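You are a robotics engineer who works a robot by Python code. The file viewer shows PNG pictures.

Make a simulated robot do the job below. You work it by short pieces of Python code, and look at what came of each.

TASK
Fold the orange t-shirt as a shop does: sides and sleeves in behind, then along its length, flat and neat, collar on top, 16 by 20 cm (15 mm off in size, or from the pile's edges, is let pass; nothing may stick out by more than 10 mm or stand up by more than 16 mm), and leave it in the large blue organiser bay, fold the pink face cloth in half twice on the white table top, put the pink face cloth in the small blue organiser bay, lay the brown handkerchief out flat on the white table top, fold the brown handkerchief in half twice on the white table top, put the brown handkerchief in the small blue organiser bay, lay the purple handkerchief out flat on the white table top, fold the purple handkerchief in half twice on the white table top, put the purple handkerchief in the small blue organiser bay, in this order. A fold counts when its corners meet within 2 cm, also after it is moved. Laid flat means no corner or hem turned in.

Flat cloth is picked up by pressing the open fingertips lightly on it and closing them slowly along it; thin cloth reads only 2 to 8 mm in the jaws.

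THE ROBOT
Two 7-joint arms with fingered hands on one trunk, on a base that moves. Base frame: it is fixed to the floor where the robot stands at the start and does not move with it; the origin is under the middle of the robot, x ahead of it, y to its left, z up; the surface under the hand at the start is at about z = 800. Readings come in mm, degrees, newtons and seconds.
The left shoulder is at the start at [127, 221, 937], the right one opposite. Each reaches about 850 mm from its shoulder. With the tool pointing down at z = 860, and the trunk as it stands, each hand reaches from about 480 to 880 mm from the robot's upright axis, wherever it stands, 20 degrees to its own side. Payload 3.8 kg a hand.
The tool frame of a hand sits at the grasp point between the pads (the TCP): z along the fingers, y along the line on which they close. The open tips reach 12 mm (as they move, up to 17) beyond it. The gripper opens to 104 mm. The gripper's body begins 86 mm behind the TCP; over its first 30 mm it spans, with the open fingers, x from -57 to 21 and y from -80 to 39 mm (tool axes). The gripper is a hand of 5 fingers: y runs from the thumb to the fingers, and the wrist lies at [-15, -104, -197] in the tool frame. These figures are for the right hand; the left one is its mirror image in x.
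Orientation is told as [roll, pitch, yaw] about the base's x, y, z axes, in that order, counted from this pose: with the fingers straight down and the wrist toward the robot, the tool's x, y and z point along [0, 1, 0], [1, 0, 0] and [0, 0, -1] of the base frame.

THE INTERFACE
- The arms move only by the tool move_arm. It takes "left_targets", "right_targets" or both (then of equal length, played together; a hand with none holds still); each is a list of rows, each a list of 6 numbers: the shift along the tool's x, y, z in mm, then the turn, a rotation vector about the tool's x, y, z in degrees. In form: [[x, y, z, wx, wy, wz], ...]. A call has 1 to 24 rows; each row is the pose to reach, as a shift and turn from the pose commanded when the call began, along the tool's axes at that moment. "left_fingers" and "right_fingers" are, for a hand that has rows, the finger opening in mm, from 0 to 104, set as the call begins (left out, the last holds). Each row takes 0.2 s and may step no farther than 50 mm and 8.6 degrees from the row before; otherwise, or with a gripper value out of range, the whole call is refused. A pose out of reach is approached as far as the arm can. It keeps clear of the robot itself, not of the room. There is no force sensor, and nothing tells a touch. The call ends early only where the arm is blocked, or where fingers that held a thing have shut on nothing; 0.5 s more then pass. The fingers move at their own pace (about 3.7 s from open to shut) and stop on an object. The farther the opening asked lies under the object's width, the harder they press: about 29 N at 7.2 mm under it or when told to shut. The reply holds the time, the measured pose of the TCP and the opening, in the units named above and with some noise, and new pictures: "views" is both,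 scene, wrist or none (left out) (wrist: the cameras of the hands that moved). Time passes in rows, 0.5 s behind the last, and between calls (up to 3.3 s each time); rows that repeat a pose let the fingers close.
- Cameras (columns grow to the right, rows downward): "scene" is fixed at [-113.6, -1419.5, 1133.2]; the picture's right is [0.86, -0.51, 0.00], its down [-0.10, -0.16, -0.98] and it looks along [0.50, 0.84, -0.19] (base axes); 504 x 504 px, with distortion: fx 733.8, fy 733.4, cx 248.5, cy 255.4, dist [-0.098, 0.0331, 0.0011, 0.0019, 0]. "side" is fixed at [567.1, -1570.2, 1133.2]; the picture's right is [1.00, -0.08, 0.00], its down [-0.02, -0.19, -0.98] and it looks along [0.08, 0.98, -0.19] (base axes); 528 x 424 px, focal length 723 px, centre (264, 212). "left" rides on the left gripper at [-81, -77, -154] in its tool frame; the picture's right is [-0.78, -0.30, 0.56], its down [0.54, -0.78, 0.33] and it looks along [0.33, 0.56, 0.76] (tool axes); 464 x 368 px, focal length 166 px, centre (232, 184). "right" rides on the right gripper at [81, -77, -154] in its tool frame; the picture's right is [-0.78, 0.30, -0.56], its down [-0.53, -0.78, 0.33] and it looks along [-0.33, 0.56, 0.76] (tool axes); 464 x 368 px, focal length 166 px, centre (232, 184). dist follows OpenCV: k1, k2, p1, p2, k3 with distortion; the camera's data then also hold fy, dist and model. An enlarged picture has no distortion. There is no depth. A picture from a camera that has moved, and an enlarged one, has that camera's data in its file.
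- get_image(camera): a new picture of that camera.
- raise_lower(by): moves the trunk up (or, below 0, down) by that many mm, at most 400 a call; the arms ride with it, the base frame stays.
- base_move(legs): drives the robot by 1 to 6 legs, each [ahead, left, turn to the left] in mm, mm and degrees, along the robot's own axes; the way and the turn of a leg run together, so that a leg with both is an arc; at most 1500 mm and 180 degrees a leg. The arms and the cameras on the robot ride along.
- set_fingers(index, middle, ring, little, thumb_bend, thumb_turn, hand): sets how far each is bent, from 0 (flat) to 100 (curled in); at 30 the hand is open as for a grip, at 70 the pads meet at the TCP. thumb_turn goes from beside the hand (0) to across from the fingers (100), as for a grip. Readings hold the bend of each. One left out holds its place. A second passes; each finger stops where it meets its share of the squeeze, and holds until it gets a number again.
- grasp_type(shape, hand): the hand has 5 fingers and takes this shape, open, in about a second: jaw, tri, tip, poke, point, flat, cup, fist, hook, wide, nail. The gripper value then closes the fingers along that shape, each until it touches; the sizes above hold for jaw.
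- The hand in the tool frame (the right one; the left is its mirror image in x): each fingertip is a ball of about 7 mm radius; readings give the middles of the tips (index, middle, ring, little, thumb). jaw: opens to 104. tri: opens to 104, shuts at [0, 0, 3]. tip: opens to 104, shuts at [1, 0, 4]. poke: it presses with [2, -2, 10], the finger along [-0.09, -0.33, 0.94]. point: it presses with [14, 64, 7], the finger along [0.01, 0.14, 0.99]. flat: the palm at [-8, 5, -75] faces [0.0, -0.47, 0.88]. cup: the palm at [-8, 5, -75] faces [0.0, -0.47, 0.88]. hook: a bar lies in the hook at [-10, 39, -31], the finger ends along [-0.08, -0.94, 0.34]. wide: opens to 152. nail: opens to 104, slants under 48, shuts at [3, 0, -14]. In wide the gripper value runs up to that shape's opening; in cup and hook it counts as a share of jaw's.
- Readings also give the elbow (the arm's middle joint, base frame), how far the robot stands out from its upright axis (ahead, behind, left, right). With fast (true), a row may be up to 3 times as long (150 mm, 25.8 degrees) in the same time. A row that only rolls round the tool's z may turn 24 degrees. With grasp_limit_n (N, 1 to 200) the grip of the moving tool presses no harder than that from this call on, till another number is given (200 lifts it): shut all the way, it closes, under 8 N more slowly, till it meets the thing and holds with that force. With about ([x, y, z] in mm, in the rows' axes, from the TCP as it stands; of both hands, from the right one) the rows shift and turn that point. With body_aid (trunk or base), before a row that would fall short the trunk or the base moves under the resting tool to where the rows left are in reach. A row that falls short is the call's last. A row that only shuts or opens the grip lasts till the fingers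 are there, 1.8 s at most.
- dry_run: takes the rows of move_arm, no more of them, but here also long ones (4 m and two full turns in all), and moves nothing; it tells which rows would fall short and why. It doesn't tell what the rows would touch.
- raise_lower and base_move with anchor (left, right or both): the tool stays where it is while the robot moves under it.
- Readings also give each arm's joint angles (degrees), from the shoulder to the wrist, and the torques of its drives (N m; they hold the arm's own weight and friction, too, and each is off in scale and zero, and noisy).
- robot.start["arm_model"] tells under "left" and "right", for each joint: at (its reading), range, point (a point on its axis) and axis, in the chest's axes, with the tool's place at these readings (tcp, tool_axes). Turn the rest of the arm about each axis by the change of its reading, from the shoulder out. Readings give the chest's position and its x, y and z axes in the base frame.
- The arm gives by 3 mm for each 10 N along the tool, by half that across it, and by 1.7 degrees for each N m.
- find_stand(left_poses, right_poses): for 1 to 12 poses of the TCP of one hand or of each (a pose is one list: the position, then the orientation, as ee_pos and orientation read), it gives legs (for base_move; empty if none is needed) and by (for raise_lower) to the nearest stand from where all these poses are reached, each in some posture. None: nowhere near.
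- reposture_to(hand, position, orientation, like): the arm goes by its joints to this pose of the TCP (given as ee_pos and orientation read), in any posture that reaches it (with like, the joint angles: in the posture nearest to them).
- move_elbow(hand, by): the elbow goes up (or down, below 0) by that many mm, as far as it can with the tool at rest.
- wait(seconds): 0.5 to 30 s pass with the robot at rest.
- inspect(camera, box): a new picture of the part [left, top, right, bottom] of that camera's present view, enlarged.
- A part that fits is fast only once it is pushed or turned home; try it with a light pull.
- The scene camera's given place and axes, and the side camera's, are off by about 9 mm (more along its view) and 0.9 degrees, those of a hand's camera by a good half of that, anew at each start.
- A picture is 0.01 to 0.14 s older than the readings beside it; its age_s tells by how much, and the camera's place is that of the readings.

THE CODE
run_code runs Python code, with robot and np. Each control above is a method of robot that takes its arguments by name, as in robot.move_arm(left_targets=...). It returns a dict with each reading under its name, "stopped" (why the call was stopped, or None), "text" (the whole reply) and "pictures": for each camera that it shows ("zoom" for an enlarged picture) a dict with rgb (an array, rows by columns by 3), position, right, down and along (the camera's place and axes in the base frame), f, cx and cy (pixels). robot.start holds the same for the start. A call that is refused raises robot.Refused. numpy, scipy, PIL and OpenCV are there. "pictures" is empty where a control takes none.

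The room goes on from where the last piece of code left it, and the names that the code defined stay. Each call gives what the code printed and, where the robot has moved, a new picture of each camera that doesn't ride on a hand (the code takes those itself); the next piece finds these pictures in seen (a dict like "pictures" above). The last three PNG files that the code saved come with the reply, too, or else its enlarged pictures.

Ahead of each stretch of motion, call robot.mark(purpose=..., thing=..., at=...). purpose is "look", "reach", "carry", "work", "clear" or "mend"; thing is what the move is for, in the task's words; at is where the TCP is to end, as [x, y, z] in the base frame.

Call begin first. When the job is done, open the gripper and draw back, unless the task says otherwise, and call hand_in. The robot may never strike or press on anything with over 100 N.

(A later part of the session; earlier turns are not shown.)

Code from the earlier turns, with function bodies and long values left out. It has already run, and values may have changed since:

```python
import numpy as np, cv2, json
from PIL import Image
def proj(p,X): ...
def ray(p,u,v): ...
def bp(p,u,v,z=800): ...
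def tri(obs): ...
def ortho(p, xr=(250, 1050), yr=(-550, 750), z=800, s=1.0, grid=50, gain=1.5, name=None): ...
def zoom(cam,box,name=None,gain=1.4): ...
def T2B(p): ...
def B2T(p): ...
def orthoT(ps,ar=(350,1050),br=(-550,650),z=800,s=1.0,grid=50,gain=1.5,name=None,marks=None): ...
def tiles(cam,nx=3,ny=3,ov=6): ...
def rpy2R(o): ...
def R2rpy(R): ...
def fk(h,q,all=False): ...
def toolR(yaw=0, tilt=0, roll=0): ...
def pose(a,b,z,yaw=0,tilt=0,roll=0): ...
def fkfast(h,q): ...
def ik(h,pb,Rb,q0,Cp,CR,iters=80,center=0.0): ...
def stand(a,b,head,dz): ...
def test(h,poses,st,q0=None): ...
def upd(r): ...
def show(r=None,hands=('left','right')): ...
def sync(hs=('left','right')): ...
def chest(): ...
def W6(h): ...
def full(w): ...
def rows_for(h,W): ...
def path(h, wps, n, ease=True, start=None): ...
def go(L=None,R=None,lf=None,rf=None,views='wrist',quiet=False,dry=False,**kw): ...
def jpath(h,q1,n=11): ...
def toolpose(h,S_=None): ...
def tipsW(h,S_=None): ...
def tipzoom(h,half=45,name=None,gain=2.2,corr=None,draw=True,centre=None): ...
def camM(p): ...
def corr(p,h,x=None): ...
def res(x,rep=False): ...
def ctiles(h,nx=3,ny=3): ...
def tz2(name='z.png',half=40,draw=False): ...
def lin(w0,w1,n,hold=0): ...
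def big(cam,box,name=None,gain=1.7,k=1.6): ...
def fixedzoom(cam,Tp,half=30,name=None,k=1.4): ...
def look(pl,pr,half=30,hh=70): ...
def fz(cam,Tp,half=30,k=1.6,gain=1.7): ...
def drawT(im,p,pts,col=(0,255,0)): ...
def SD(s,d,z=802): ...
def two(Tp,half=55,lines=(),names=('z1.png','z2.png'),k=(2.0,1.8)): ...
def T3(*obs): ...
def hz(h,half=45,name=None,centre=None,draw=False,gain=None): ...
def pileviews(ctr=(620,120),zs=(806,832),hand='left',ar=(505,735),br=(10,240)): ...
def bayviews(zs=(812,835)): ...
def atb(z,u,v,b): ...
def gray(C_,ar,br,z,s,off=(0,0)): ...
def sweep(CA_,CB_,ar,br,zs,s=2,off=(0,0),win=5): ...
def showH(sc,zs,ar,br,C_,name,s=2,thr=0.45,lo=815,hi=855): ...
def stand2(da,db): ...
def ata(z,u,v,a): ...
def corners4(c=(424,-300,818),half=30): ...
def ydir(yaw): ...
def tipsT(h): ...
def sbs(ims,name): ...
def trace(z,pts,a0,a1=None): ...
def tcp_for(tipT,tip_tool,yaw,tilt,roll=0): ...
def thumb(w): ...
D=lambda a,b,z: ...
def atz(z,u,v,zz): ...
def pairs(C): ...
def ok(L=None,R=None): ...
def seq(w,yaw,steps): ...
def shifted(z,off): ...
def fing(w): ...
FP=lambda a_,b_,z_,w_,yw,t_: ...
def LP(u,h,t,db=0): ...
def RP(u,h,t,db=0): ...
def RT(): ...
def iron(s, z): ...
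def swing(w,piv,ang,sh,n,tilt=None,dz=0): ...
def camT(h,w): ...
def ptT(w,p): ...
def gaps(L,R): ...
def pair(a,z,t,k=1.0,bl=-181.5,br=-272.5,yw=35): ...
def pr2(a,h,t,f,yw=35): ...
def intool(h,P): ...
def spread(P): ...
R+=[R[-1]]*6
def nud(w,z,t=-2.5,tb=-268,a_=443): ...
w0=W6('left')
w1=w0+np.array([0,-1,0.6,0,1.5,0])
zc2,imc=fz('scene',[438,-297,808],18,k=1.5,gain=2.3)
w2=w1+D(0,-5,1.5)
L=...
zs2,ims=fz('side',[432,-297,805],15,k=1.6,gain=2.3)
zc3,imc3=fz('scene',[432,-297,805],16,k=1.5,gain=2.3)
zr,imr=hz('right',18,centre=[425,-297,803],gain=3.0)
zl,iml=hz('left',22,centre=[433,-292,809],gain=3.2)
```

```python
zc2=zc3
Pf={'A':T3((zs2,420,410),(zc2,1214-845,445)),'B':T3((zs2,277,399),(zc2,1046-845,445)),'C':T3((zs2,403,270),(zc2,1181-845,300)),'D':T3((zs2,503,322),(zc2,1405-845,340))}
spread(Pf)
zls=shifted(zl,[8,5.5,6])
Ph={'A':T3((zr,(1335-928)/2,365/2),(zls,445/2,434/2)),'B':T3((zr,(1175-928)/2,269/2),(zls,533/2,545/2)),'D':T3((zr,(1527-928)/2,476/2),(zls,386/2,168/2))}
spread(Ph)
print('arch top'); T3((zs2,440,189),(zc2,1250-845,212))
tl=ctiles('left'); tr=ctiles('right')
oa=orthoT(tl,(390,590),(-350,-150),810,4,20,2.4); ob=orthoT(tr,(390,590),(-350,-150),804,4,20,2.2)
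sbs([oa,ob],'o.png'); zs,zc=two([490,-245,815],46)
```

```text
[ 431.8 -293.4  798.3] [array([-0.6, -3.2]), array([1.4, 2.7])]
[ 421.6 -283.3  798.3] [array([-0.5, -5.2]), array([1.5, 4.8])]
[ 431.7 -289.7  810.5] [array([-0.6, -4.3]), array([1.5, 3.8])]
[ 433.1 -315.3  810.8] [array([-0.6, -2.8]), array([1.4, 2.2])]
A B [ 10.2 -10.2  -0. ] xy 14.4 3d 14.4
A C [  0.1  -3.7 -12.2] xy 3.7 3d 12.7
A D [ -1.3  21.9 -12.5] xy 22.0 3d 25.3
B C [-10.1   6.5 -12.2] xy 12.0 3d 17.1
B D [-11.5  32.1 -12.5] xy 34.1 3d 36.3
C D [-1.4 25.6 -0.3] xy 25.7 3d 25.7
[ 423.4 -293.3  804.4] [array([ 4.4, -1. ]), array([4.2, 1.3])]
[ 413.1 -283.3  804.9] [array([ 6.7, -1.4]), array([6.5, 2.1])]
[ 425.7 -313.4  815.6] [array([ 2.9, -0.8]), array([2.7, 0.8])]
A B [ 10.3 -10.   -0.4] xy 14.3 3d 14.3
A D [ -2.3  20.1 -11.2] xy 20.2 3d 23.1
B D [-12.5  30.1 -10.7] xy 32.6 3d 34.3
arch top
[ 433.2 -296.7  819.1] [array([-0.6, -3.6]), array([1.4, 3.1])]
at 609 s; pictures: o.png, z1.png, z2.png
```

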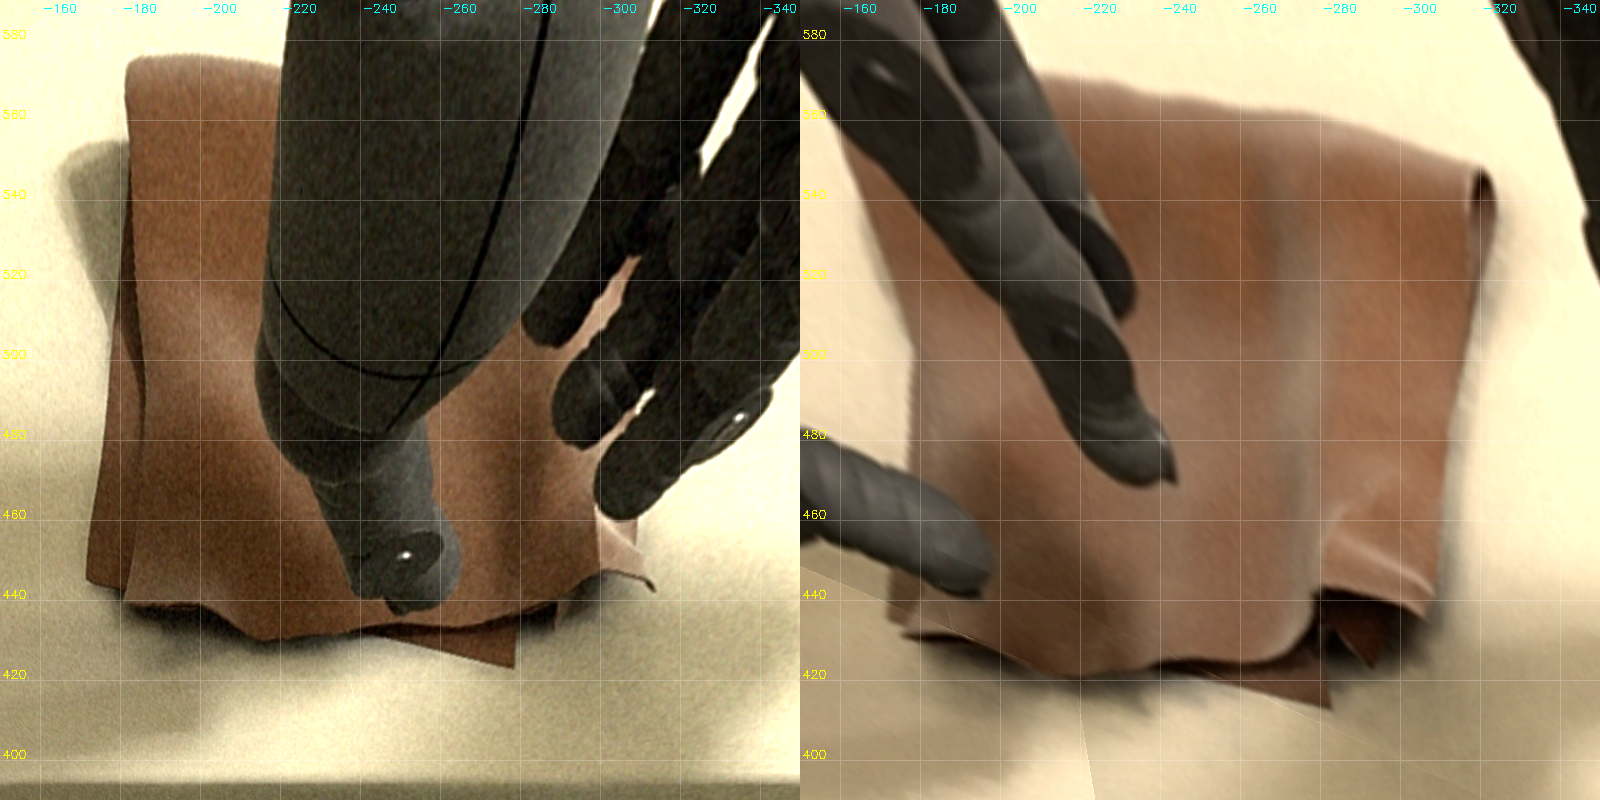

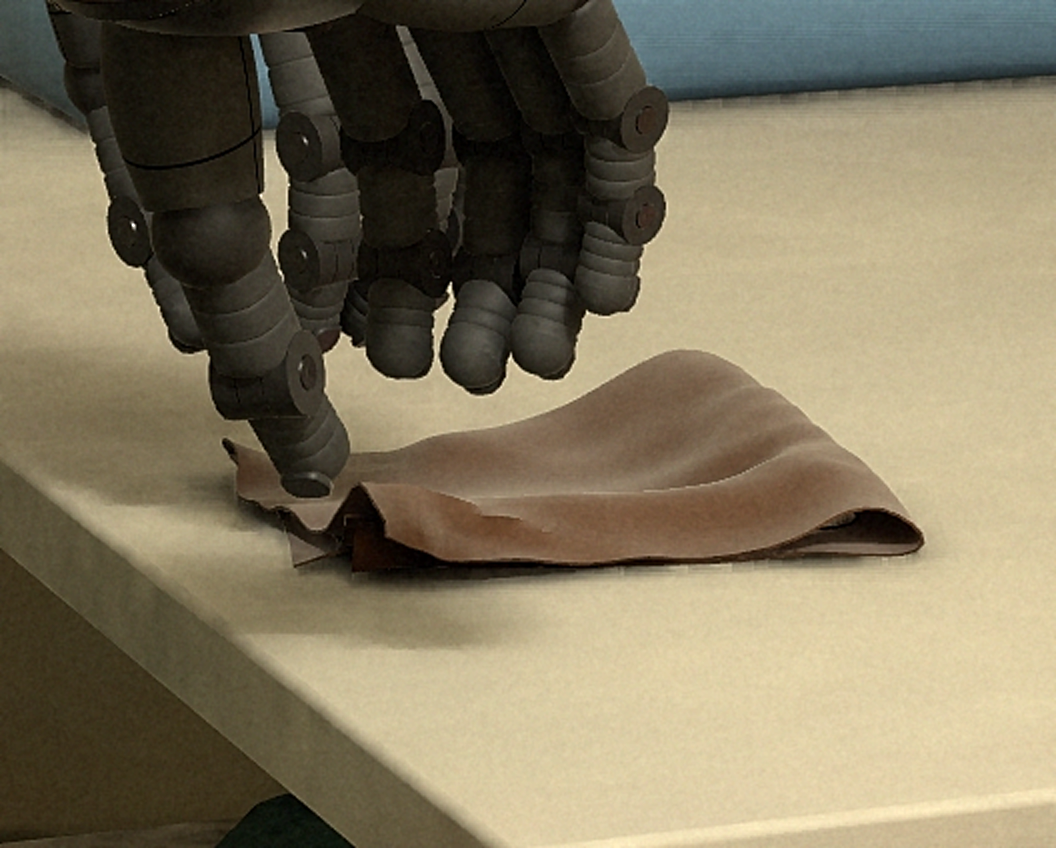

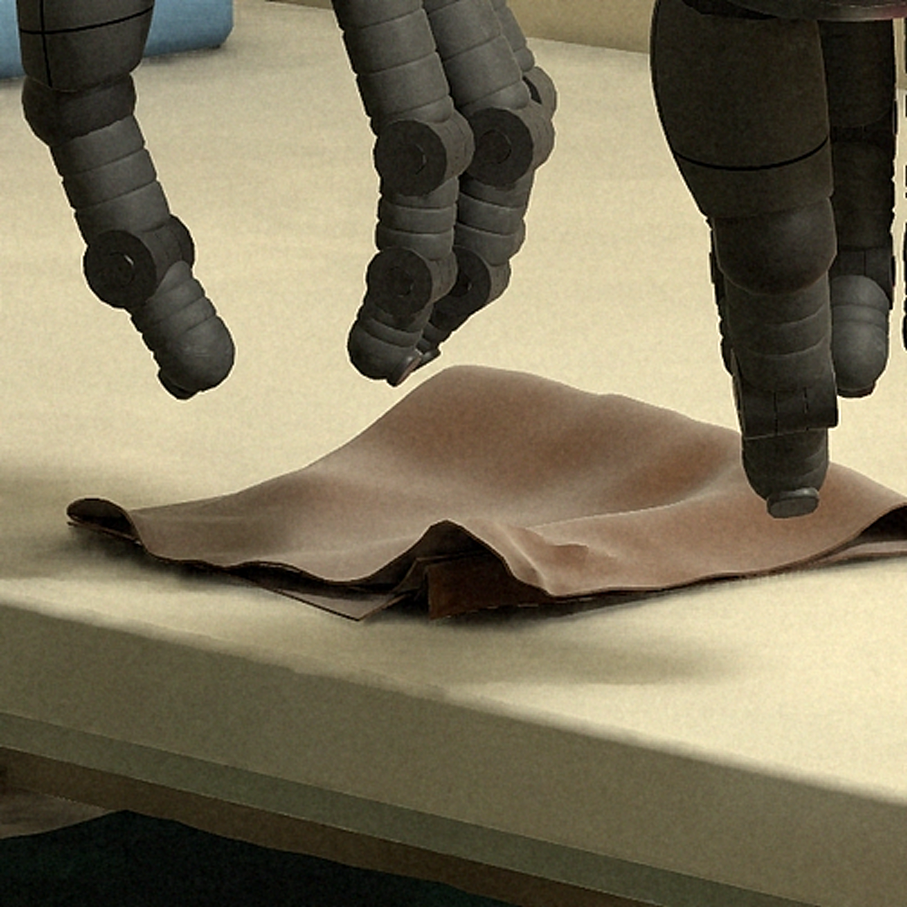

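```python
robot.mark(purpose='mend',thing='brown handkerchief',at=list(T2B([432,-307,815])))
def TP(a_,b_,z_,w_,yw,t_): return np.array(tcp_for([a_,b_,z_],thumb(w_),yw,t_))
Rw=TP(413,-314,808,26,20,22)
R=list(path('right',[[405,-350,858,30,20,0],Rw+D(-2,-2,18),Rw],12))
L=list(path('left',[[460,-205,858,-55,8,0],[482,-195,846,-52,6,0]],8)); L+=[L[-1]]*4
print(ok(L,R),gaps(L,R))
r=go(L,R,lf=14,rf=26,views=None)
zs2,ims=fz('side',[432,-302,808],17,k=1.6,gain=2.3); zc2,imc=fz('scene',[432,-302,808],18,k=1.5,gain=2.3); sbs([ims,imc],'z2.png')
zr,imr=hz('right',34,centre=[428,-305,808],gain=3.0); zl,iml=hz('left',24,centre=[436,-298,814],gain=3.2); sbs([iml,imr],'h.png')
```

```text
(True, 'every row is in reach\nleft fingertips at the last pose, as now bent (base frame): [[533.0, -44.0, 845.0], [542.0, -30.0, 845.0], [552.0, -16.0, 849.0], [560.0, ') [107, 112, 117, 120, 121, 120, 116, 108, 96, 89, 86, 87]
t 612.2 base [19.5, -305.4, 19.4] chest [46.3, -294.5, 1105.6] 11.4
left T [ 481.8 -195.3  846.5] rpyT [  0.1  -6.3 -51.9] w 14.1 q [118, 48, -122, 102, 100, -26, -4] elb [ 195.  129. 1145.]
right T [ 429.4 -308.1  818.8] rpyT [  0.1 -21.8  20.1] w 26.1 q [69, 45, -82, 124, 8, -63, 72] elb [ 184. -698.  978.]
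    left meas-cmd [-0.2 -0.3  0.5] tips [[-6.4, 14.6, 3.5], [10.6, 14.5, 4.5], [28.1, 13.4, 0.1], [0.4, -15.2, 2.9]] tq [9.34, -1.42, 9.87, -1.23, 0.1, 0.69, 0.0]
    right meas-cmd [-0.6  0.1 -0. ] tips [[6.1, 19.7, 3.8], [-11.4, 20.2, 4.6], [-26.8, 19.5, 0.1], [0.2, -21.7, 3.4]] tq [9.49, 2.82, 9.46, 4.97, -1.01, 0.51, 0.02]
at 612 s; pictures: scene, side, z2.png, h.png
```

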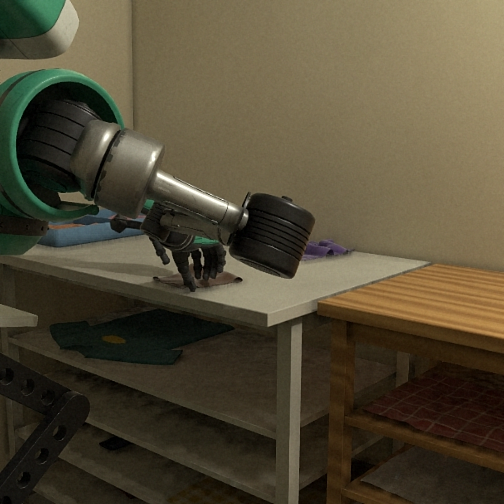

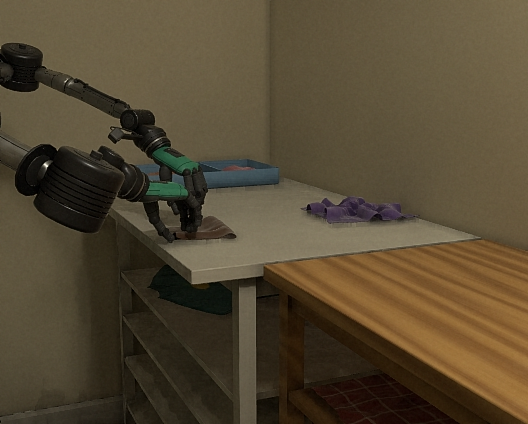

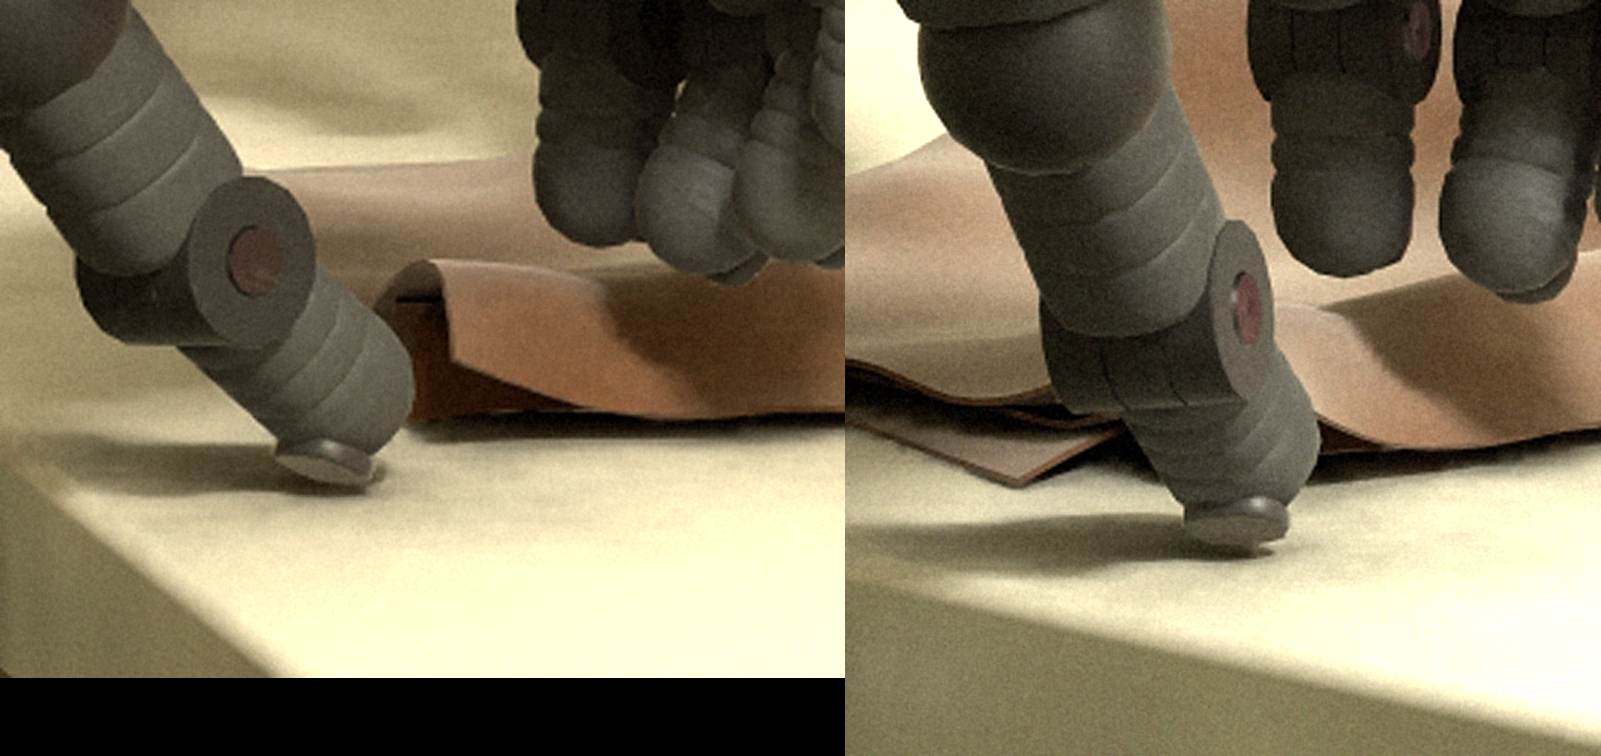

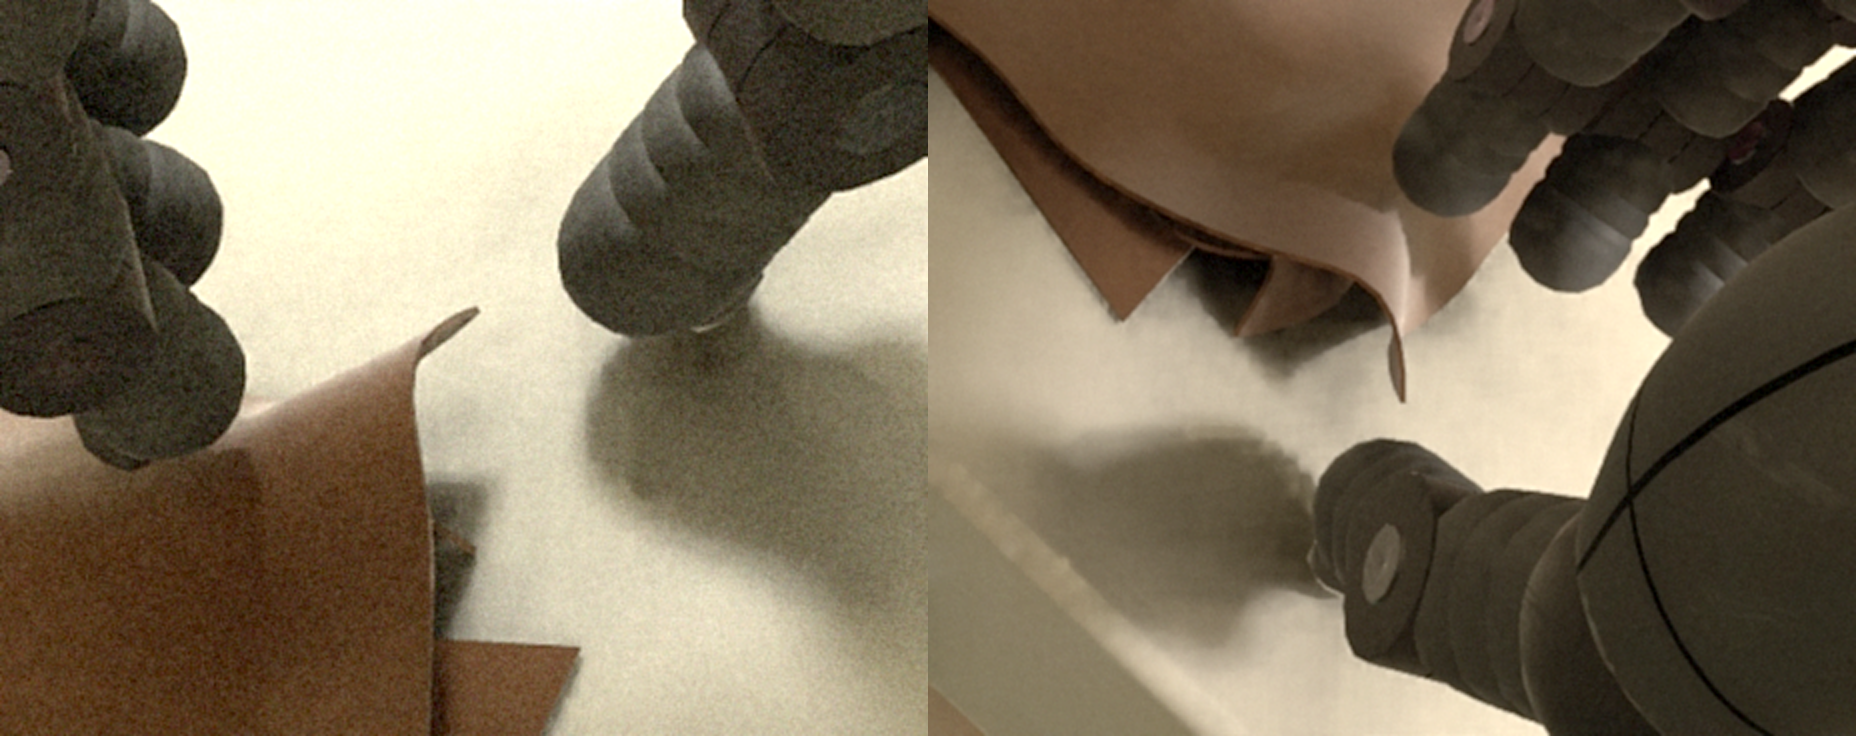

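```python
zls=shifted(zl,[8,5.5,6]); zss=shifted(zs2,[6,-2.5,-1])
print('D'); T3((zr,(1403-928)/2,402/2),(zls,477/2,311/2)); T3((zr,(1403-928)/2,402/2),(zss,452,360))
print('kink'); T3((zr,(1396-928)/2,325/2),(zls,420/2,350/2)); T3((zr,(1396-928)/2,325/2),(zss,446,310))
print('arch'); T3((zr,(1360-928)/2,278/2),(zss,430,261))
print('A'); T3((zr,(1240-928)/2,337/2),(zls,474/2,551/2))
print('B'); T3((zr,(1122-928)/2,321/2),(zls,579/2,649/2))
print('thumb'); T3((zr,(1388-928)/2,510/2),(zls,645/2,255/2)); T3((zr,(1388-928)/2,510/2),(zss,355,395)); print(np.round(tipsT('right')[4],1))
```

```text
D
[ 426.5 -309.1  809.4] [array([ 2.4, -0.2]), array([1.6, 2.6])]
[ 425.3 -308.6  809.5] [array([-1. ,  1.2]), array([ 1.3, -2.9])]
kink
[ 428.5 -302.5  814.4] [array([ 1.3, -0.1]), array([0.9, 1.5])]
[ 427.2 -302.2  813.8] [array([-3.7,  3.9]), array([ 6. , -9.5])]
arch
[ 426.9 -295.7  816.6] [array([-0.1,  0.2]), array([-0.4, -0.7])]
A
[ 426.7 -292.   799.7] [array([ 2.5, -0.2]), array([1.8, 2.7])]
B
[ 416.4 -281.6  800.1] [array([ 5.4, -0.5]), array([4.1, 5.7])]
thumb
[ 414.6 -314.2  807.6] [array([ 1.6, -0.1]), array([1. , 1.7])]
[ 413.6 -313.8  808. ] [array([-0.7,  0.8]), array([ 0.8, -2. ])]
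[ 411.6 -314.4  807.6]
at 612 s; pictures: none, as the robot has not moved
```

```python
R=list(path('right',[TP(417,-304,807.2,26,17,22),TP(424,-301.5,806.9,26,15,22),TP(433,-301,806.9,26,15,22)],8))
L=list(path('left',[[480,-211,830,-55,3,0],[480,-212,816.8,-55,2,0]],5)); L+=[L[-1]]*3
print(ok(L,R),gaps(L,R))
r=go(L,R,views=None)
zs2,ims=fz('side',[436,-298,810],17,k=1.6,gain=2.3); zc2,imc=fz('scene',[436,-298,810],18,k=1.5,gain=2.3); sbs([ims,imc],'z2.png')
zr,imr=hz('right',34,centre=[432,-300,810],gain=3.0); zl,iml=hz('left',28,centre=[440,-295,816],gain=3.2); sbs([iml,imr],'h.png')
```

```text
(True, 'every row is in reach\nleft fingertips at the last pose, as now bent (base frame): [[531.0, -58.0, 814.0], [541.0, -44.0, 814.0], [550.0, -31.0, 818.0], [561.0, ') [79, 70, 62, 58, 56, 53, 49, 47]
t 614.1 base [19.5, -305.4, 19.4] chest [46.1, -294.6, 1105.6] 11.4
left T [ 479.5 -212.4  818.1] rpyT [ -0.  -2. -55.] w 14.4 q [114, 42, -121, 98, 102, -28, -7] elb [ 215.  107. 1135.]
right T [ 449.5 -296.7  817.9] rpyT [ -0.2 -21.8  15.1] w 26.2 q [68, 38, -81, 119, 6, -69, 74] elb [ 199. -671.  968.]
    left meas-cmd [-0.5 -0.4  1.3] tips [[-6.4, 14.6, 3.5], [10.6, 14.5, 4.5], [28.1, 13.4, 0.1], [0.4, -15.2, 2.9]] tq [9.5, -0.83, 8.79, -0.97, -0.1, 0.5, 0.03]
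    right meas-cmd [-0.9 -0.1  0.2] tips [[6.1, 19.7, 3.8], [-11.4, 20.2, 4.6], [-26.8, 19.5, 0.1], [0.2, -21.7, 3.4]] tq [10.56, 1.53, 9.28, 4.53, -1.05, 0.32, 0.05]
at 614 s; pictures: scene, side, z2.png, h.png
```

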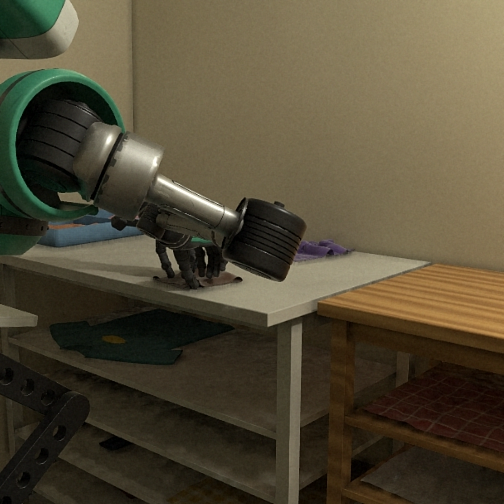

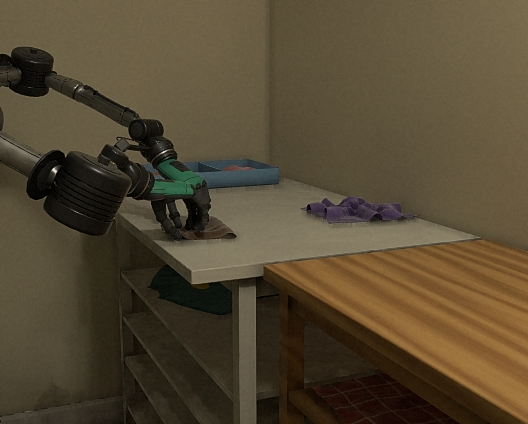

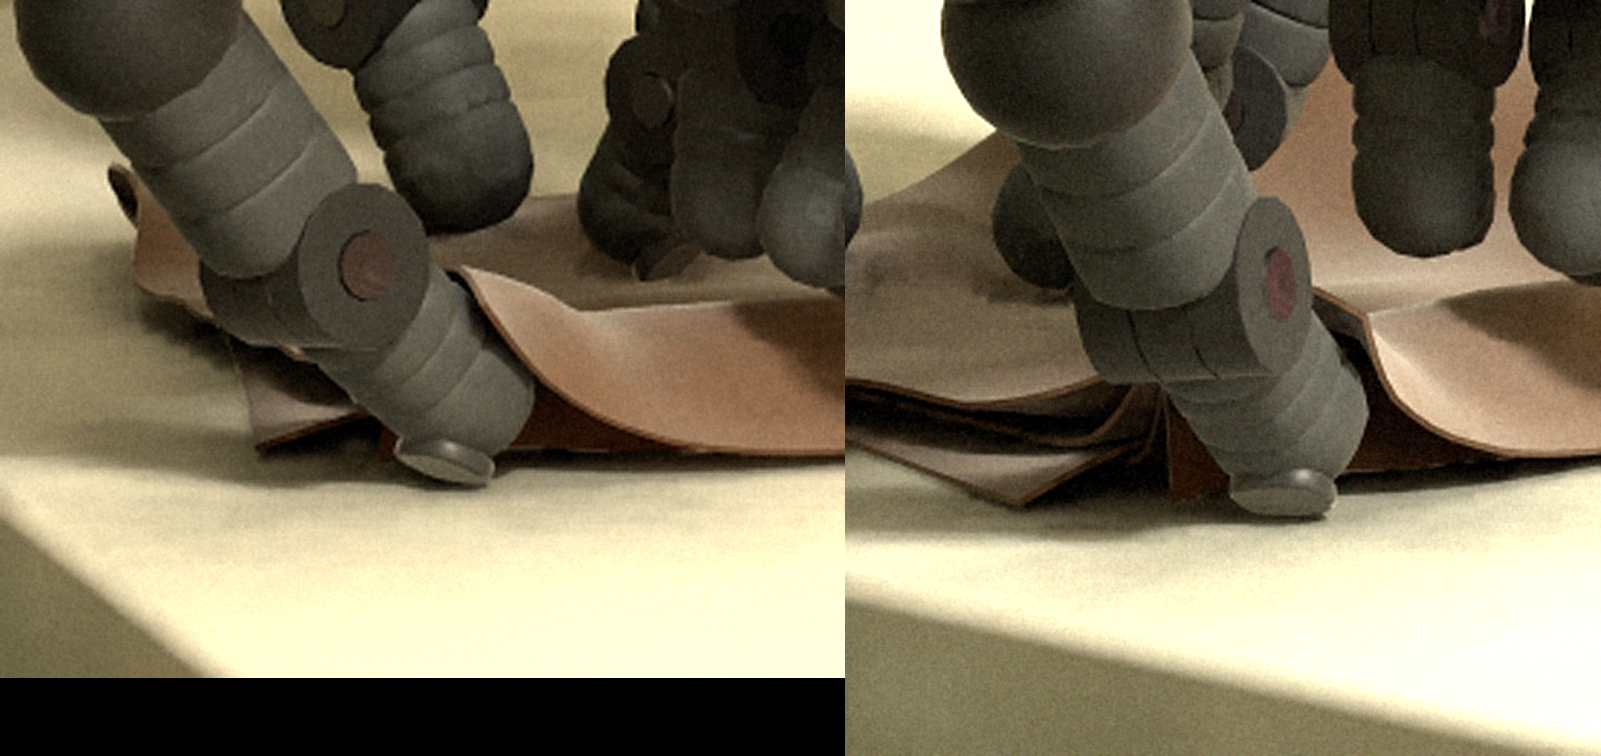

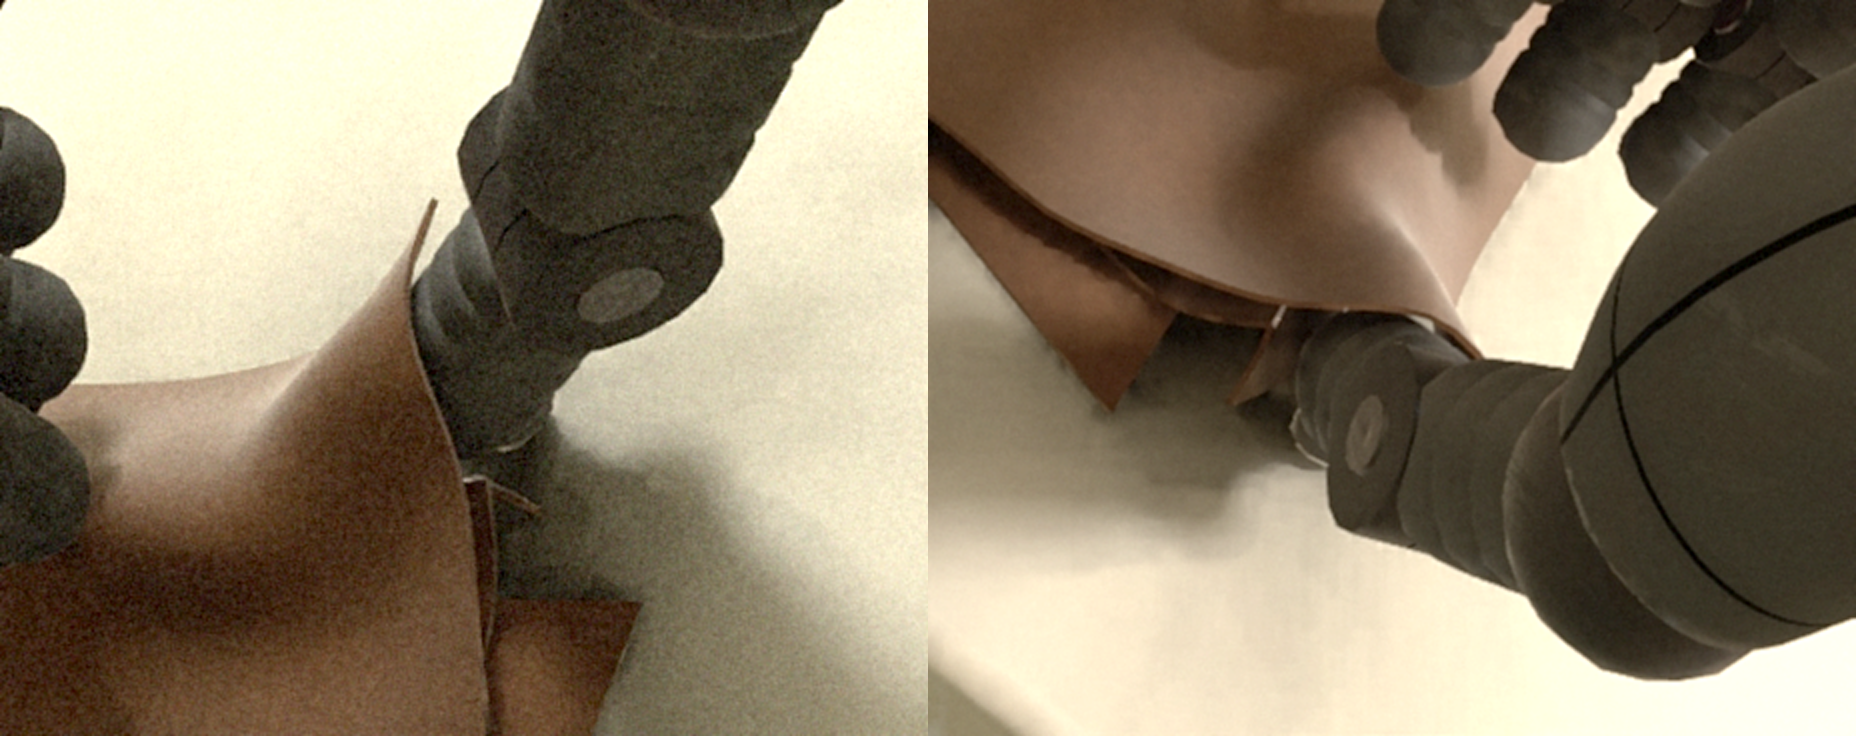

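```python
R=[TP(435,-301.5,812,23,15,22)]+[TP(436,-302,814.5,w,15,22) for w in (18,12,6,2,1,1,1)]
r=go(None,R,rf=0,views=None,grasp_limit_n=7)
zs2,ims=fz('side',[436,-298,812],17,k=1.6,gain=2.3); zc2,imc=fz('scene',[436,-298,812],18,k=1.5,gain=2.3); sbs([ims,imc],'z2.png')
zr,imr=hz('right',34,centre=[432,-296,812],gain=3.0); zl,iml=hz('left',28,centre=[440,-292,818],gain=3.2); sbs([iml,imr],'h.png')
```

```text
t 616.2 base [19.5, -305.4, 19.4] chest [46.3, -294.5, 1105.6] 11.4
right T [ 441.3 -300.9  821.3] rpyT [ -0.2 -21.9  15.1] w 0.0 q [68, 40, -81, 122, 6, -70, 74] elb [ 195. -677.  968.]
    right meas-cmd [-0.9 -0.2  0.7] tips [[7.1, 1.7, 3.7], [-10.2, 1.0, 5.3], [-27.5, 0.7, -0.4], [0.1, -7.9, 4.4]] tq [10.68, 1.32, 9.79, 4.9, -1.03, 0.3, 0.07]
at 616 s; pictures: scene, side, z2.png, h.png
```

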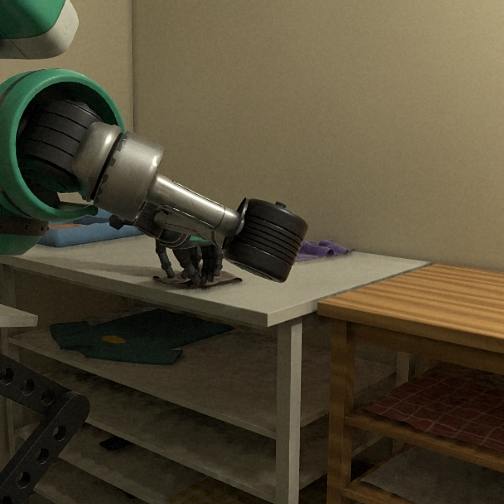

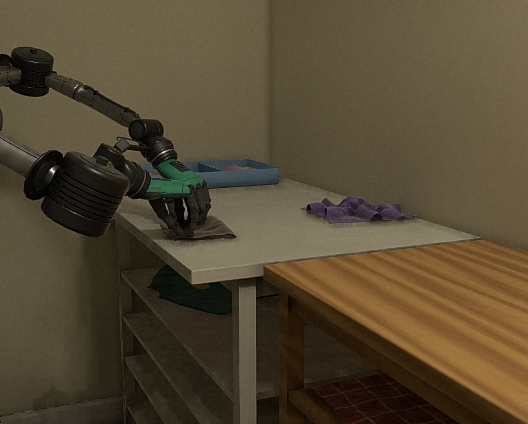

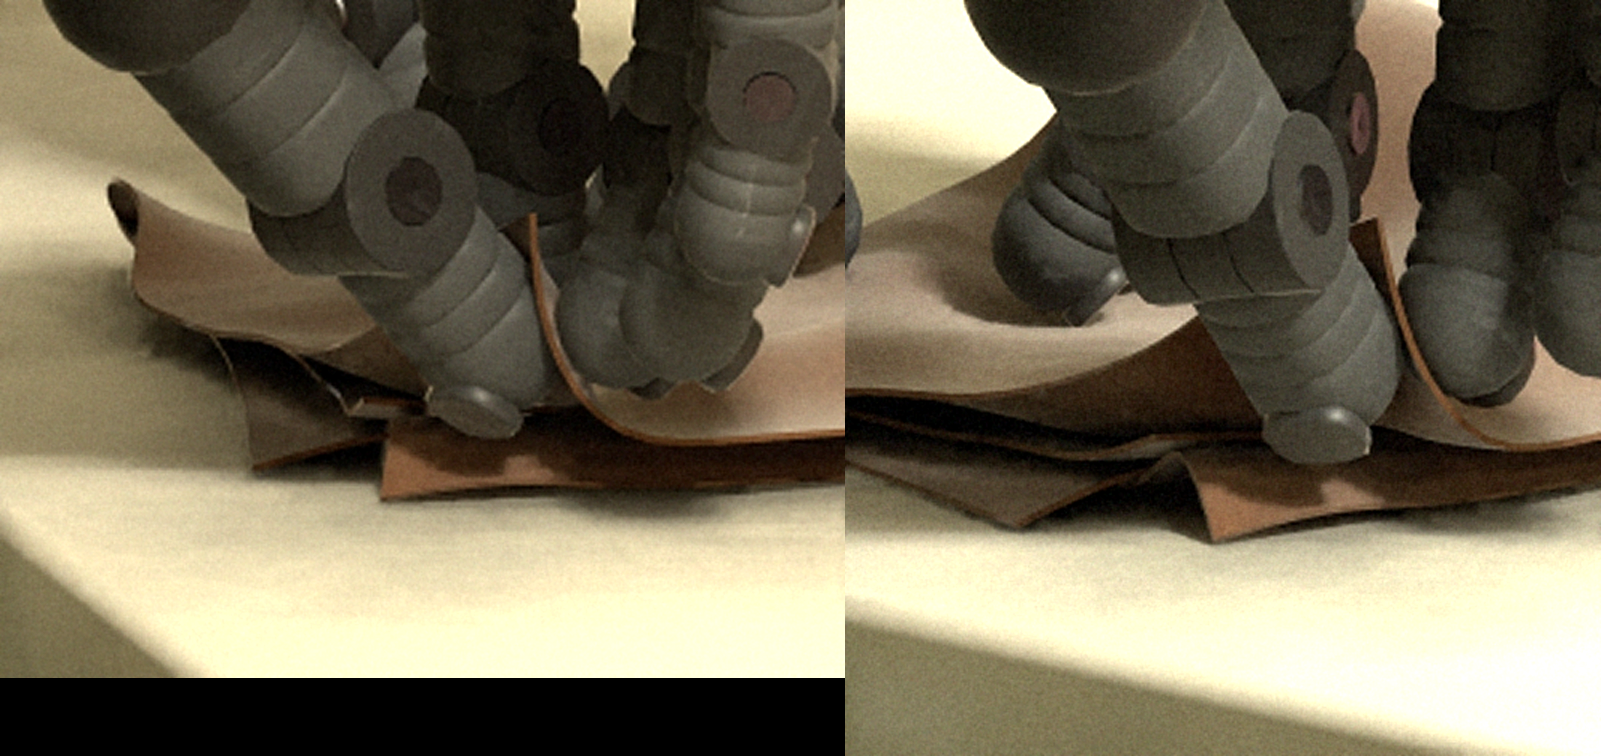

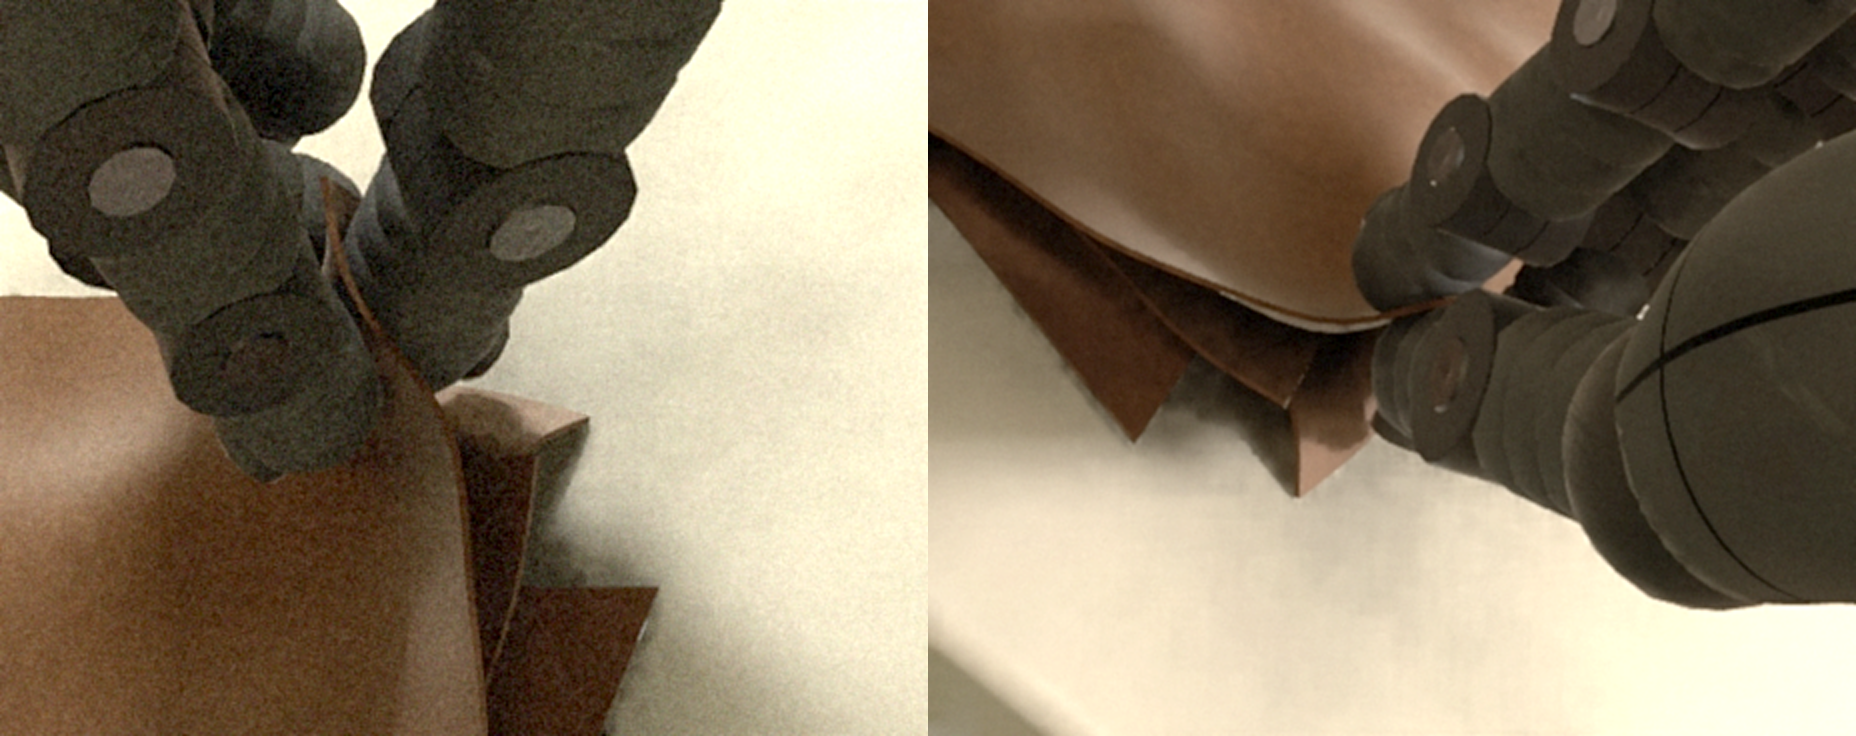

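```python
zls=shifted(zl,[8,5.5,6]); zss=shifted(zs2,[6,-2.5,-1]); zcs=shifted(zc2,[6,-2.5,-1])
Pf={'A':T3((zss,383,499),(zcs,1213-845,541)),'B':T3((zss,253,468),(zcs,1022-845,526)),'C':T3((zss,358,398),(zcs,1150-845,437)),'D':T3((zss,533,213),(zcs,1378-845,218))}
spread(Pf)
Ph={'A':T3((zr,(1299-928)/2,496/2),(zls,588/2,419/2)),'B':T3((zr,(1135-928)/2,442/2),(zls,657/2,588/2)),'C':T3((zr,(1287-928)/2,407/2),(zls,535/2,455/2))}
spread(Ph); print(intool('right',Pf['D']))
```

```text
[ 423.7 -298.4  799. ] [array([-0.5, -2.8]), array([1.3, 2.5])]
[ 414.9 -281.8  799.5] [array([-0.6, -2. ]), array([1.2, 1.6])]
[ 423.9 -290.   807.8] [array([-0.6, -2.5]), array([1.3, 2.2])]
[ 437.9 -306.7  829.2] [array([-0.6, -2.1]), array([1.2, 1.8])]
A B [  8.9 -16.7  -0.5] xy 18.9 3d 18.9
A C [-0.1 -8.4 -8.8] xy 8.4 3d 12.2
A D [-14.2   8.2 -30.2] xy 16.4 3d 34.4
B C [-9.   8.3 -8.3] xy 12.2 3d 14.8
B D [-23.   24.9 -29.7] xy 33.9 3d 45.1
C D [-14.1  16.7 -21.4] xy 21.8 3d 30.6
[ 424.7 -299.4  799.8] [array([ 4.3, -0.5]), array([2.5, 4.6])]
[ 416.5 -281.9  800.1] [array([ 6.8, -0.7]), array([4.2, 6.9])]
[ 425.7 -291.6  807.6] [array([ 4.9, -0.5]), array([3. , 5.3])]
A B [  8.2 -17.4  -0.2] xy 19.3 3d 19.3
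A C [-0.9 -7.8 -7.8] xy 7.9 3d 11.1
B C [-9.1  9.6 -7.6] xy 13.2 3d 15.3
[-4.8 -1.5 -9.1]
at 616 s; pictures: none, as the robot has not moved
```

```python
w0=W6('left'); L=list(path('left',[w0+D(0,0,14),[478,-180,850,-52,6,0]],6)); L+=[L[-1]]*5
r0=W6('right'); R=[r0+D(0,0,3)]+list(path('right',[[443,-296,834,15,22,0],[442,-278,833,15,22,0],[440,-275,823,15,20,0],[439.5,-276,817,15,18,0]],10,start=r0+D(0,0,3)))
print(ok(L,R),gaps(L,R))
r=go(L,R,views=None)
zs2,ims=fz('side',[436,-270,812],22,k=1.6,gain=2.3); zc2,imc=fz('scene',[436,-255,812],28,k=1.5,gain=2.3); sbs([ims,imc],'z2.png')
zr,imr=hz('right',55,centre=[432,-265,808],gain=3.0); zl,iml=hz('left',50,centre=[440,-260,815],gain=3.2); sbs([iml,imr],'h.png')
```

```text
(True, 'every row is in reach\nleft fingertips at the last pose, as now bent (base frame): [[519.0, -28.0, 848.0], [528.0, -14.0, 848.0], [537.0, 1.0, 852.0], [547.0, 12') [54, 53, 55, 59, 62, 64, 63, 63, 64, 65, 65]
t 618.9 base [19.5, -305.4, 19.4] chest [46.3, -294.5, 1105.7] 11.4
left T [ 477.7 -180.4  850.5] rpyT [  0.3  -6.  -51.9] w 14.9 q [118, 51, -121, 104, 101, -28, -6] elb [ 185.  140. 1143.]
right T [ 438.2 -275.6  817.8] rpyT [  0.2 -18.   15. ] w 0.0 q [70, 34, -81, 118, 11, -73, 73] elb [ 211. -652.  966.]
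    left meas-cmd [-0.3 -0.4  0.5] tips [[-6.4, 14.6, 3.5], [10.6, 14.5, 4.5], [28.1, 13.4, 0.1], [0.4, -15.2, 2.9]] tq [9.31, -1.4, 9.96, -0.86, 0.04, 0.59, 0.03]
    right meas-cmd [-1.3  0.4  0.8] tips [[7.1, 1.7, 3.7], [-10.2, 1.0, 5.3], [-27.5, 0.7, -0.4], [-0.8, -7.0, 4.2]] tq [10.19, 1.18, 9.26, 4.08, -1.04, 0.46, 0.05]
at 619 s; pictures: scene, side, z2.png, h.png
```

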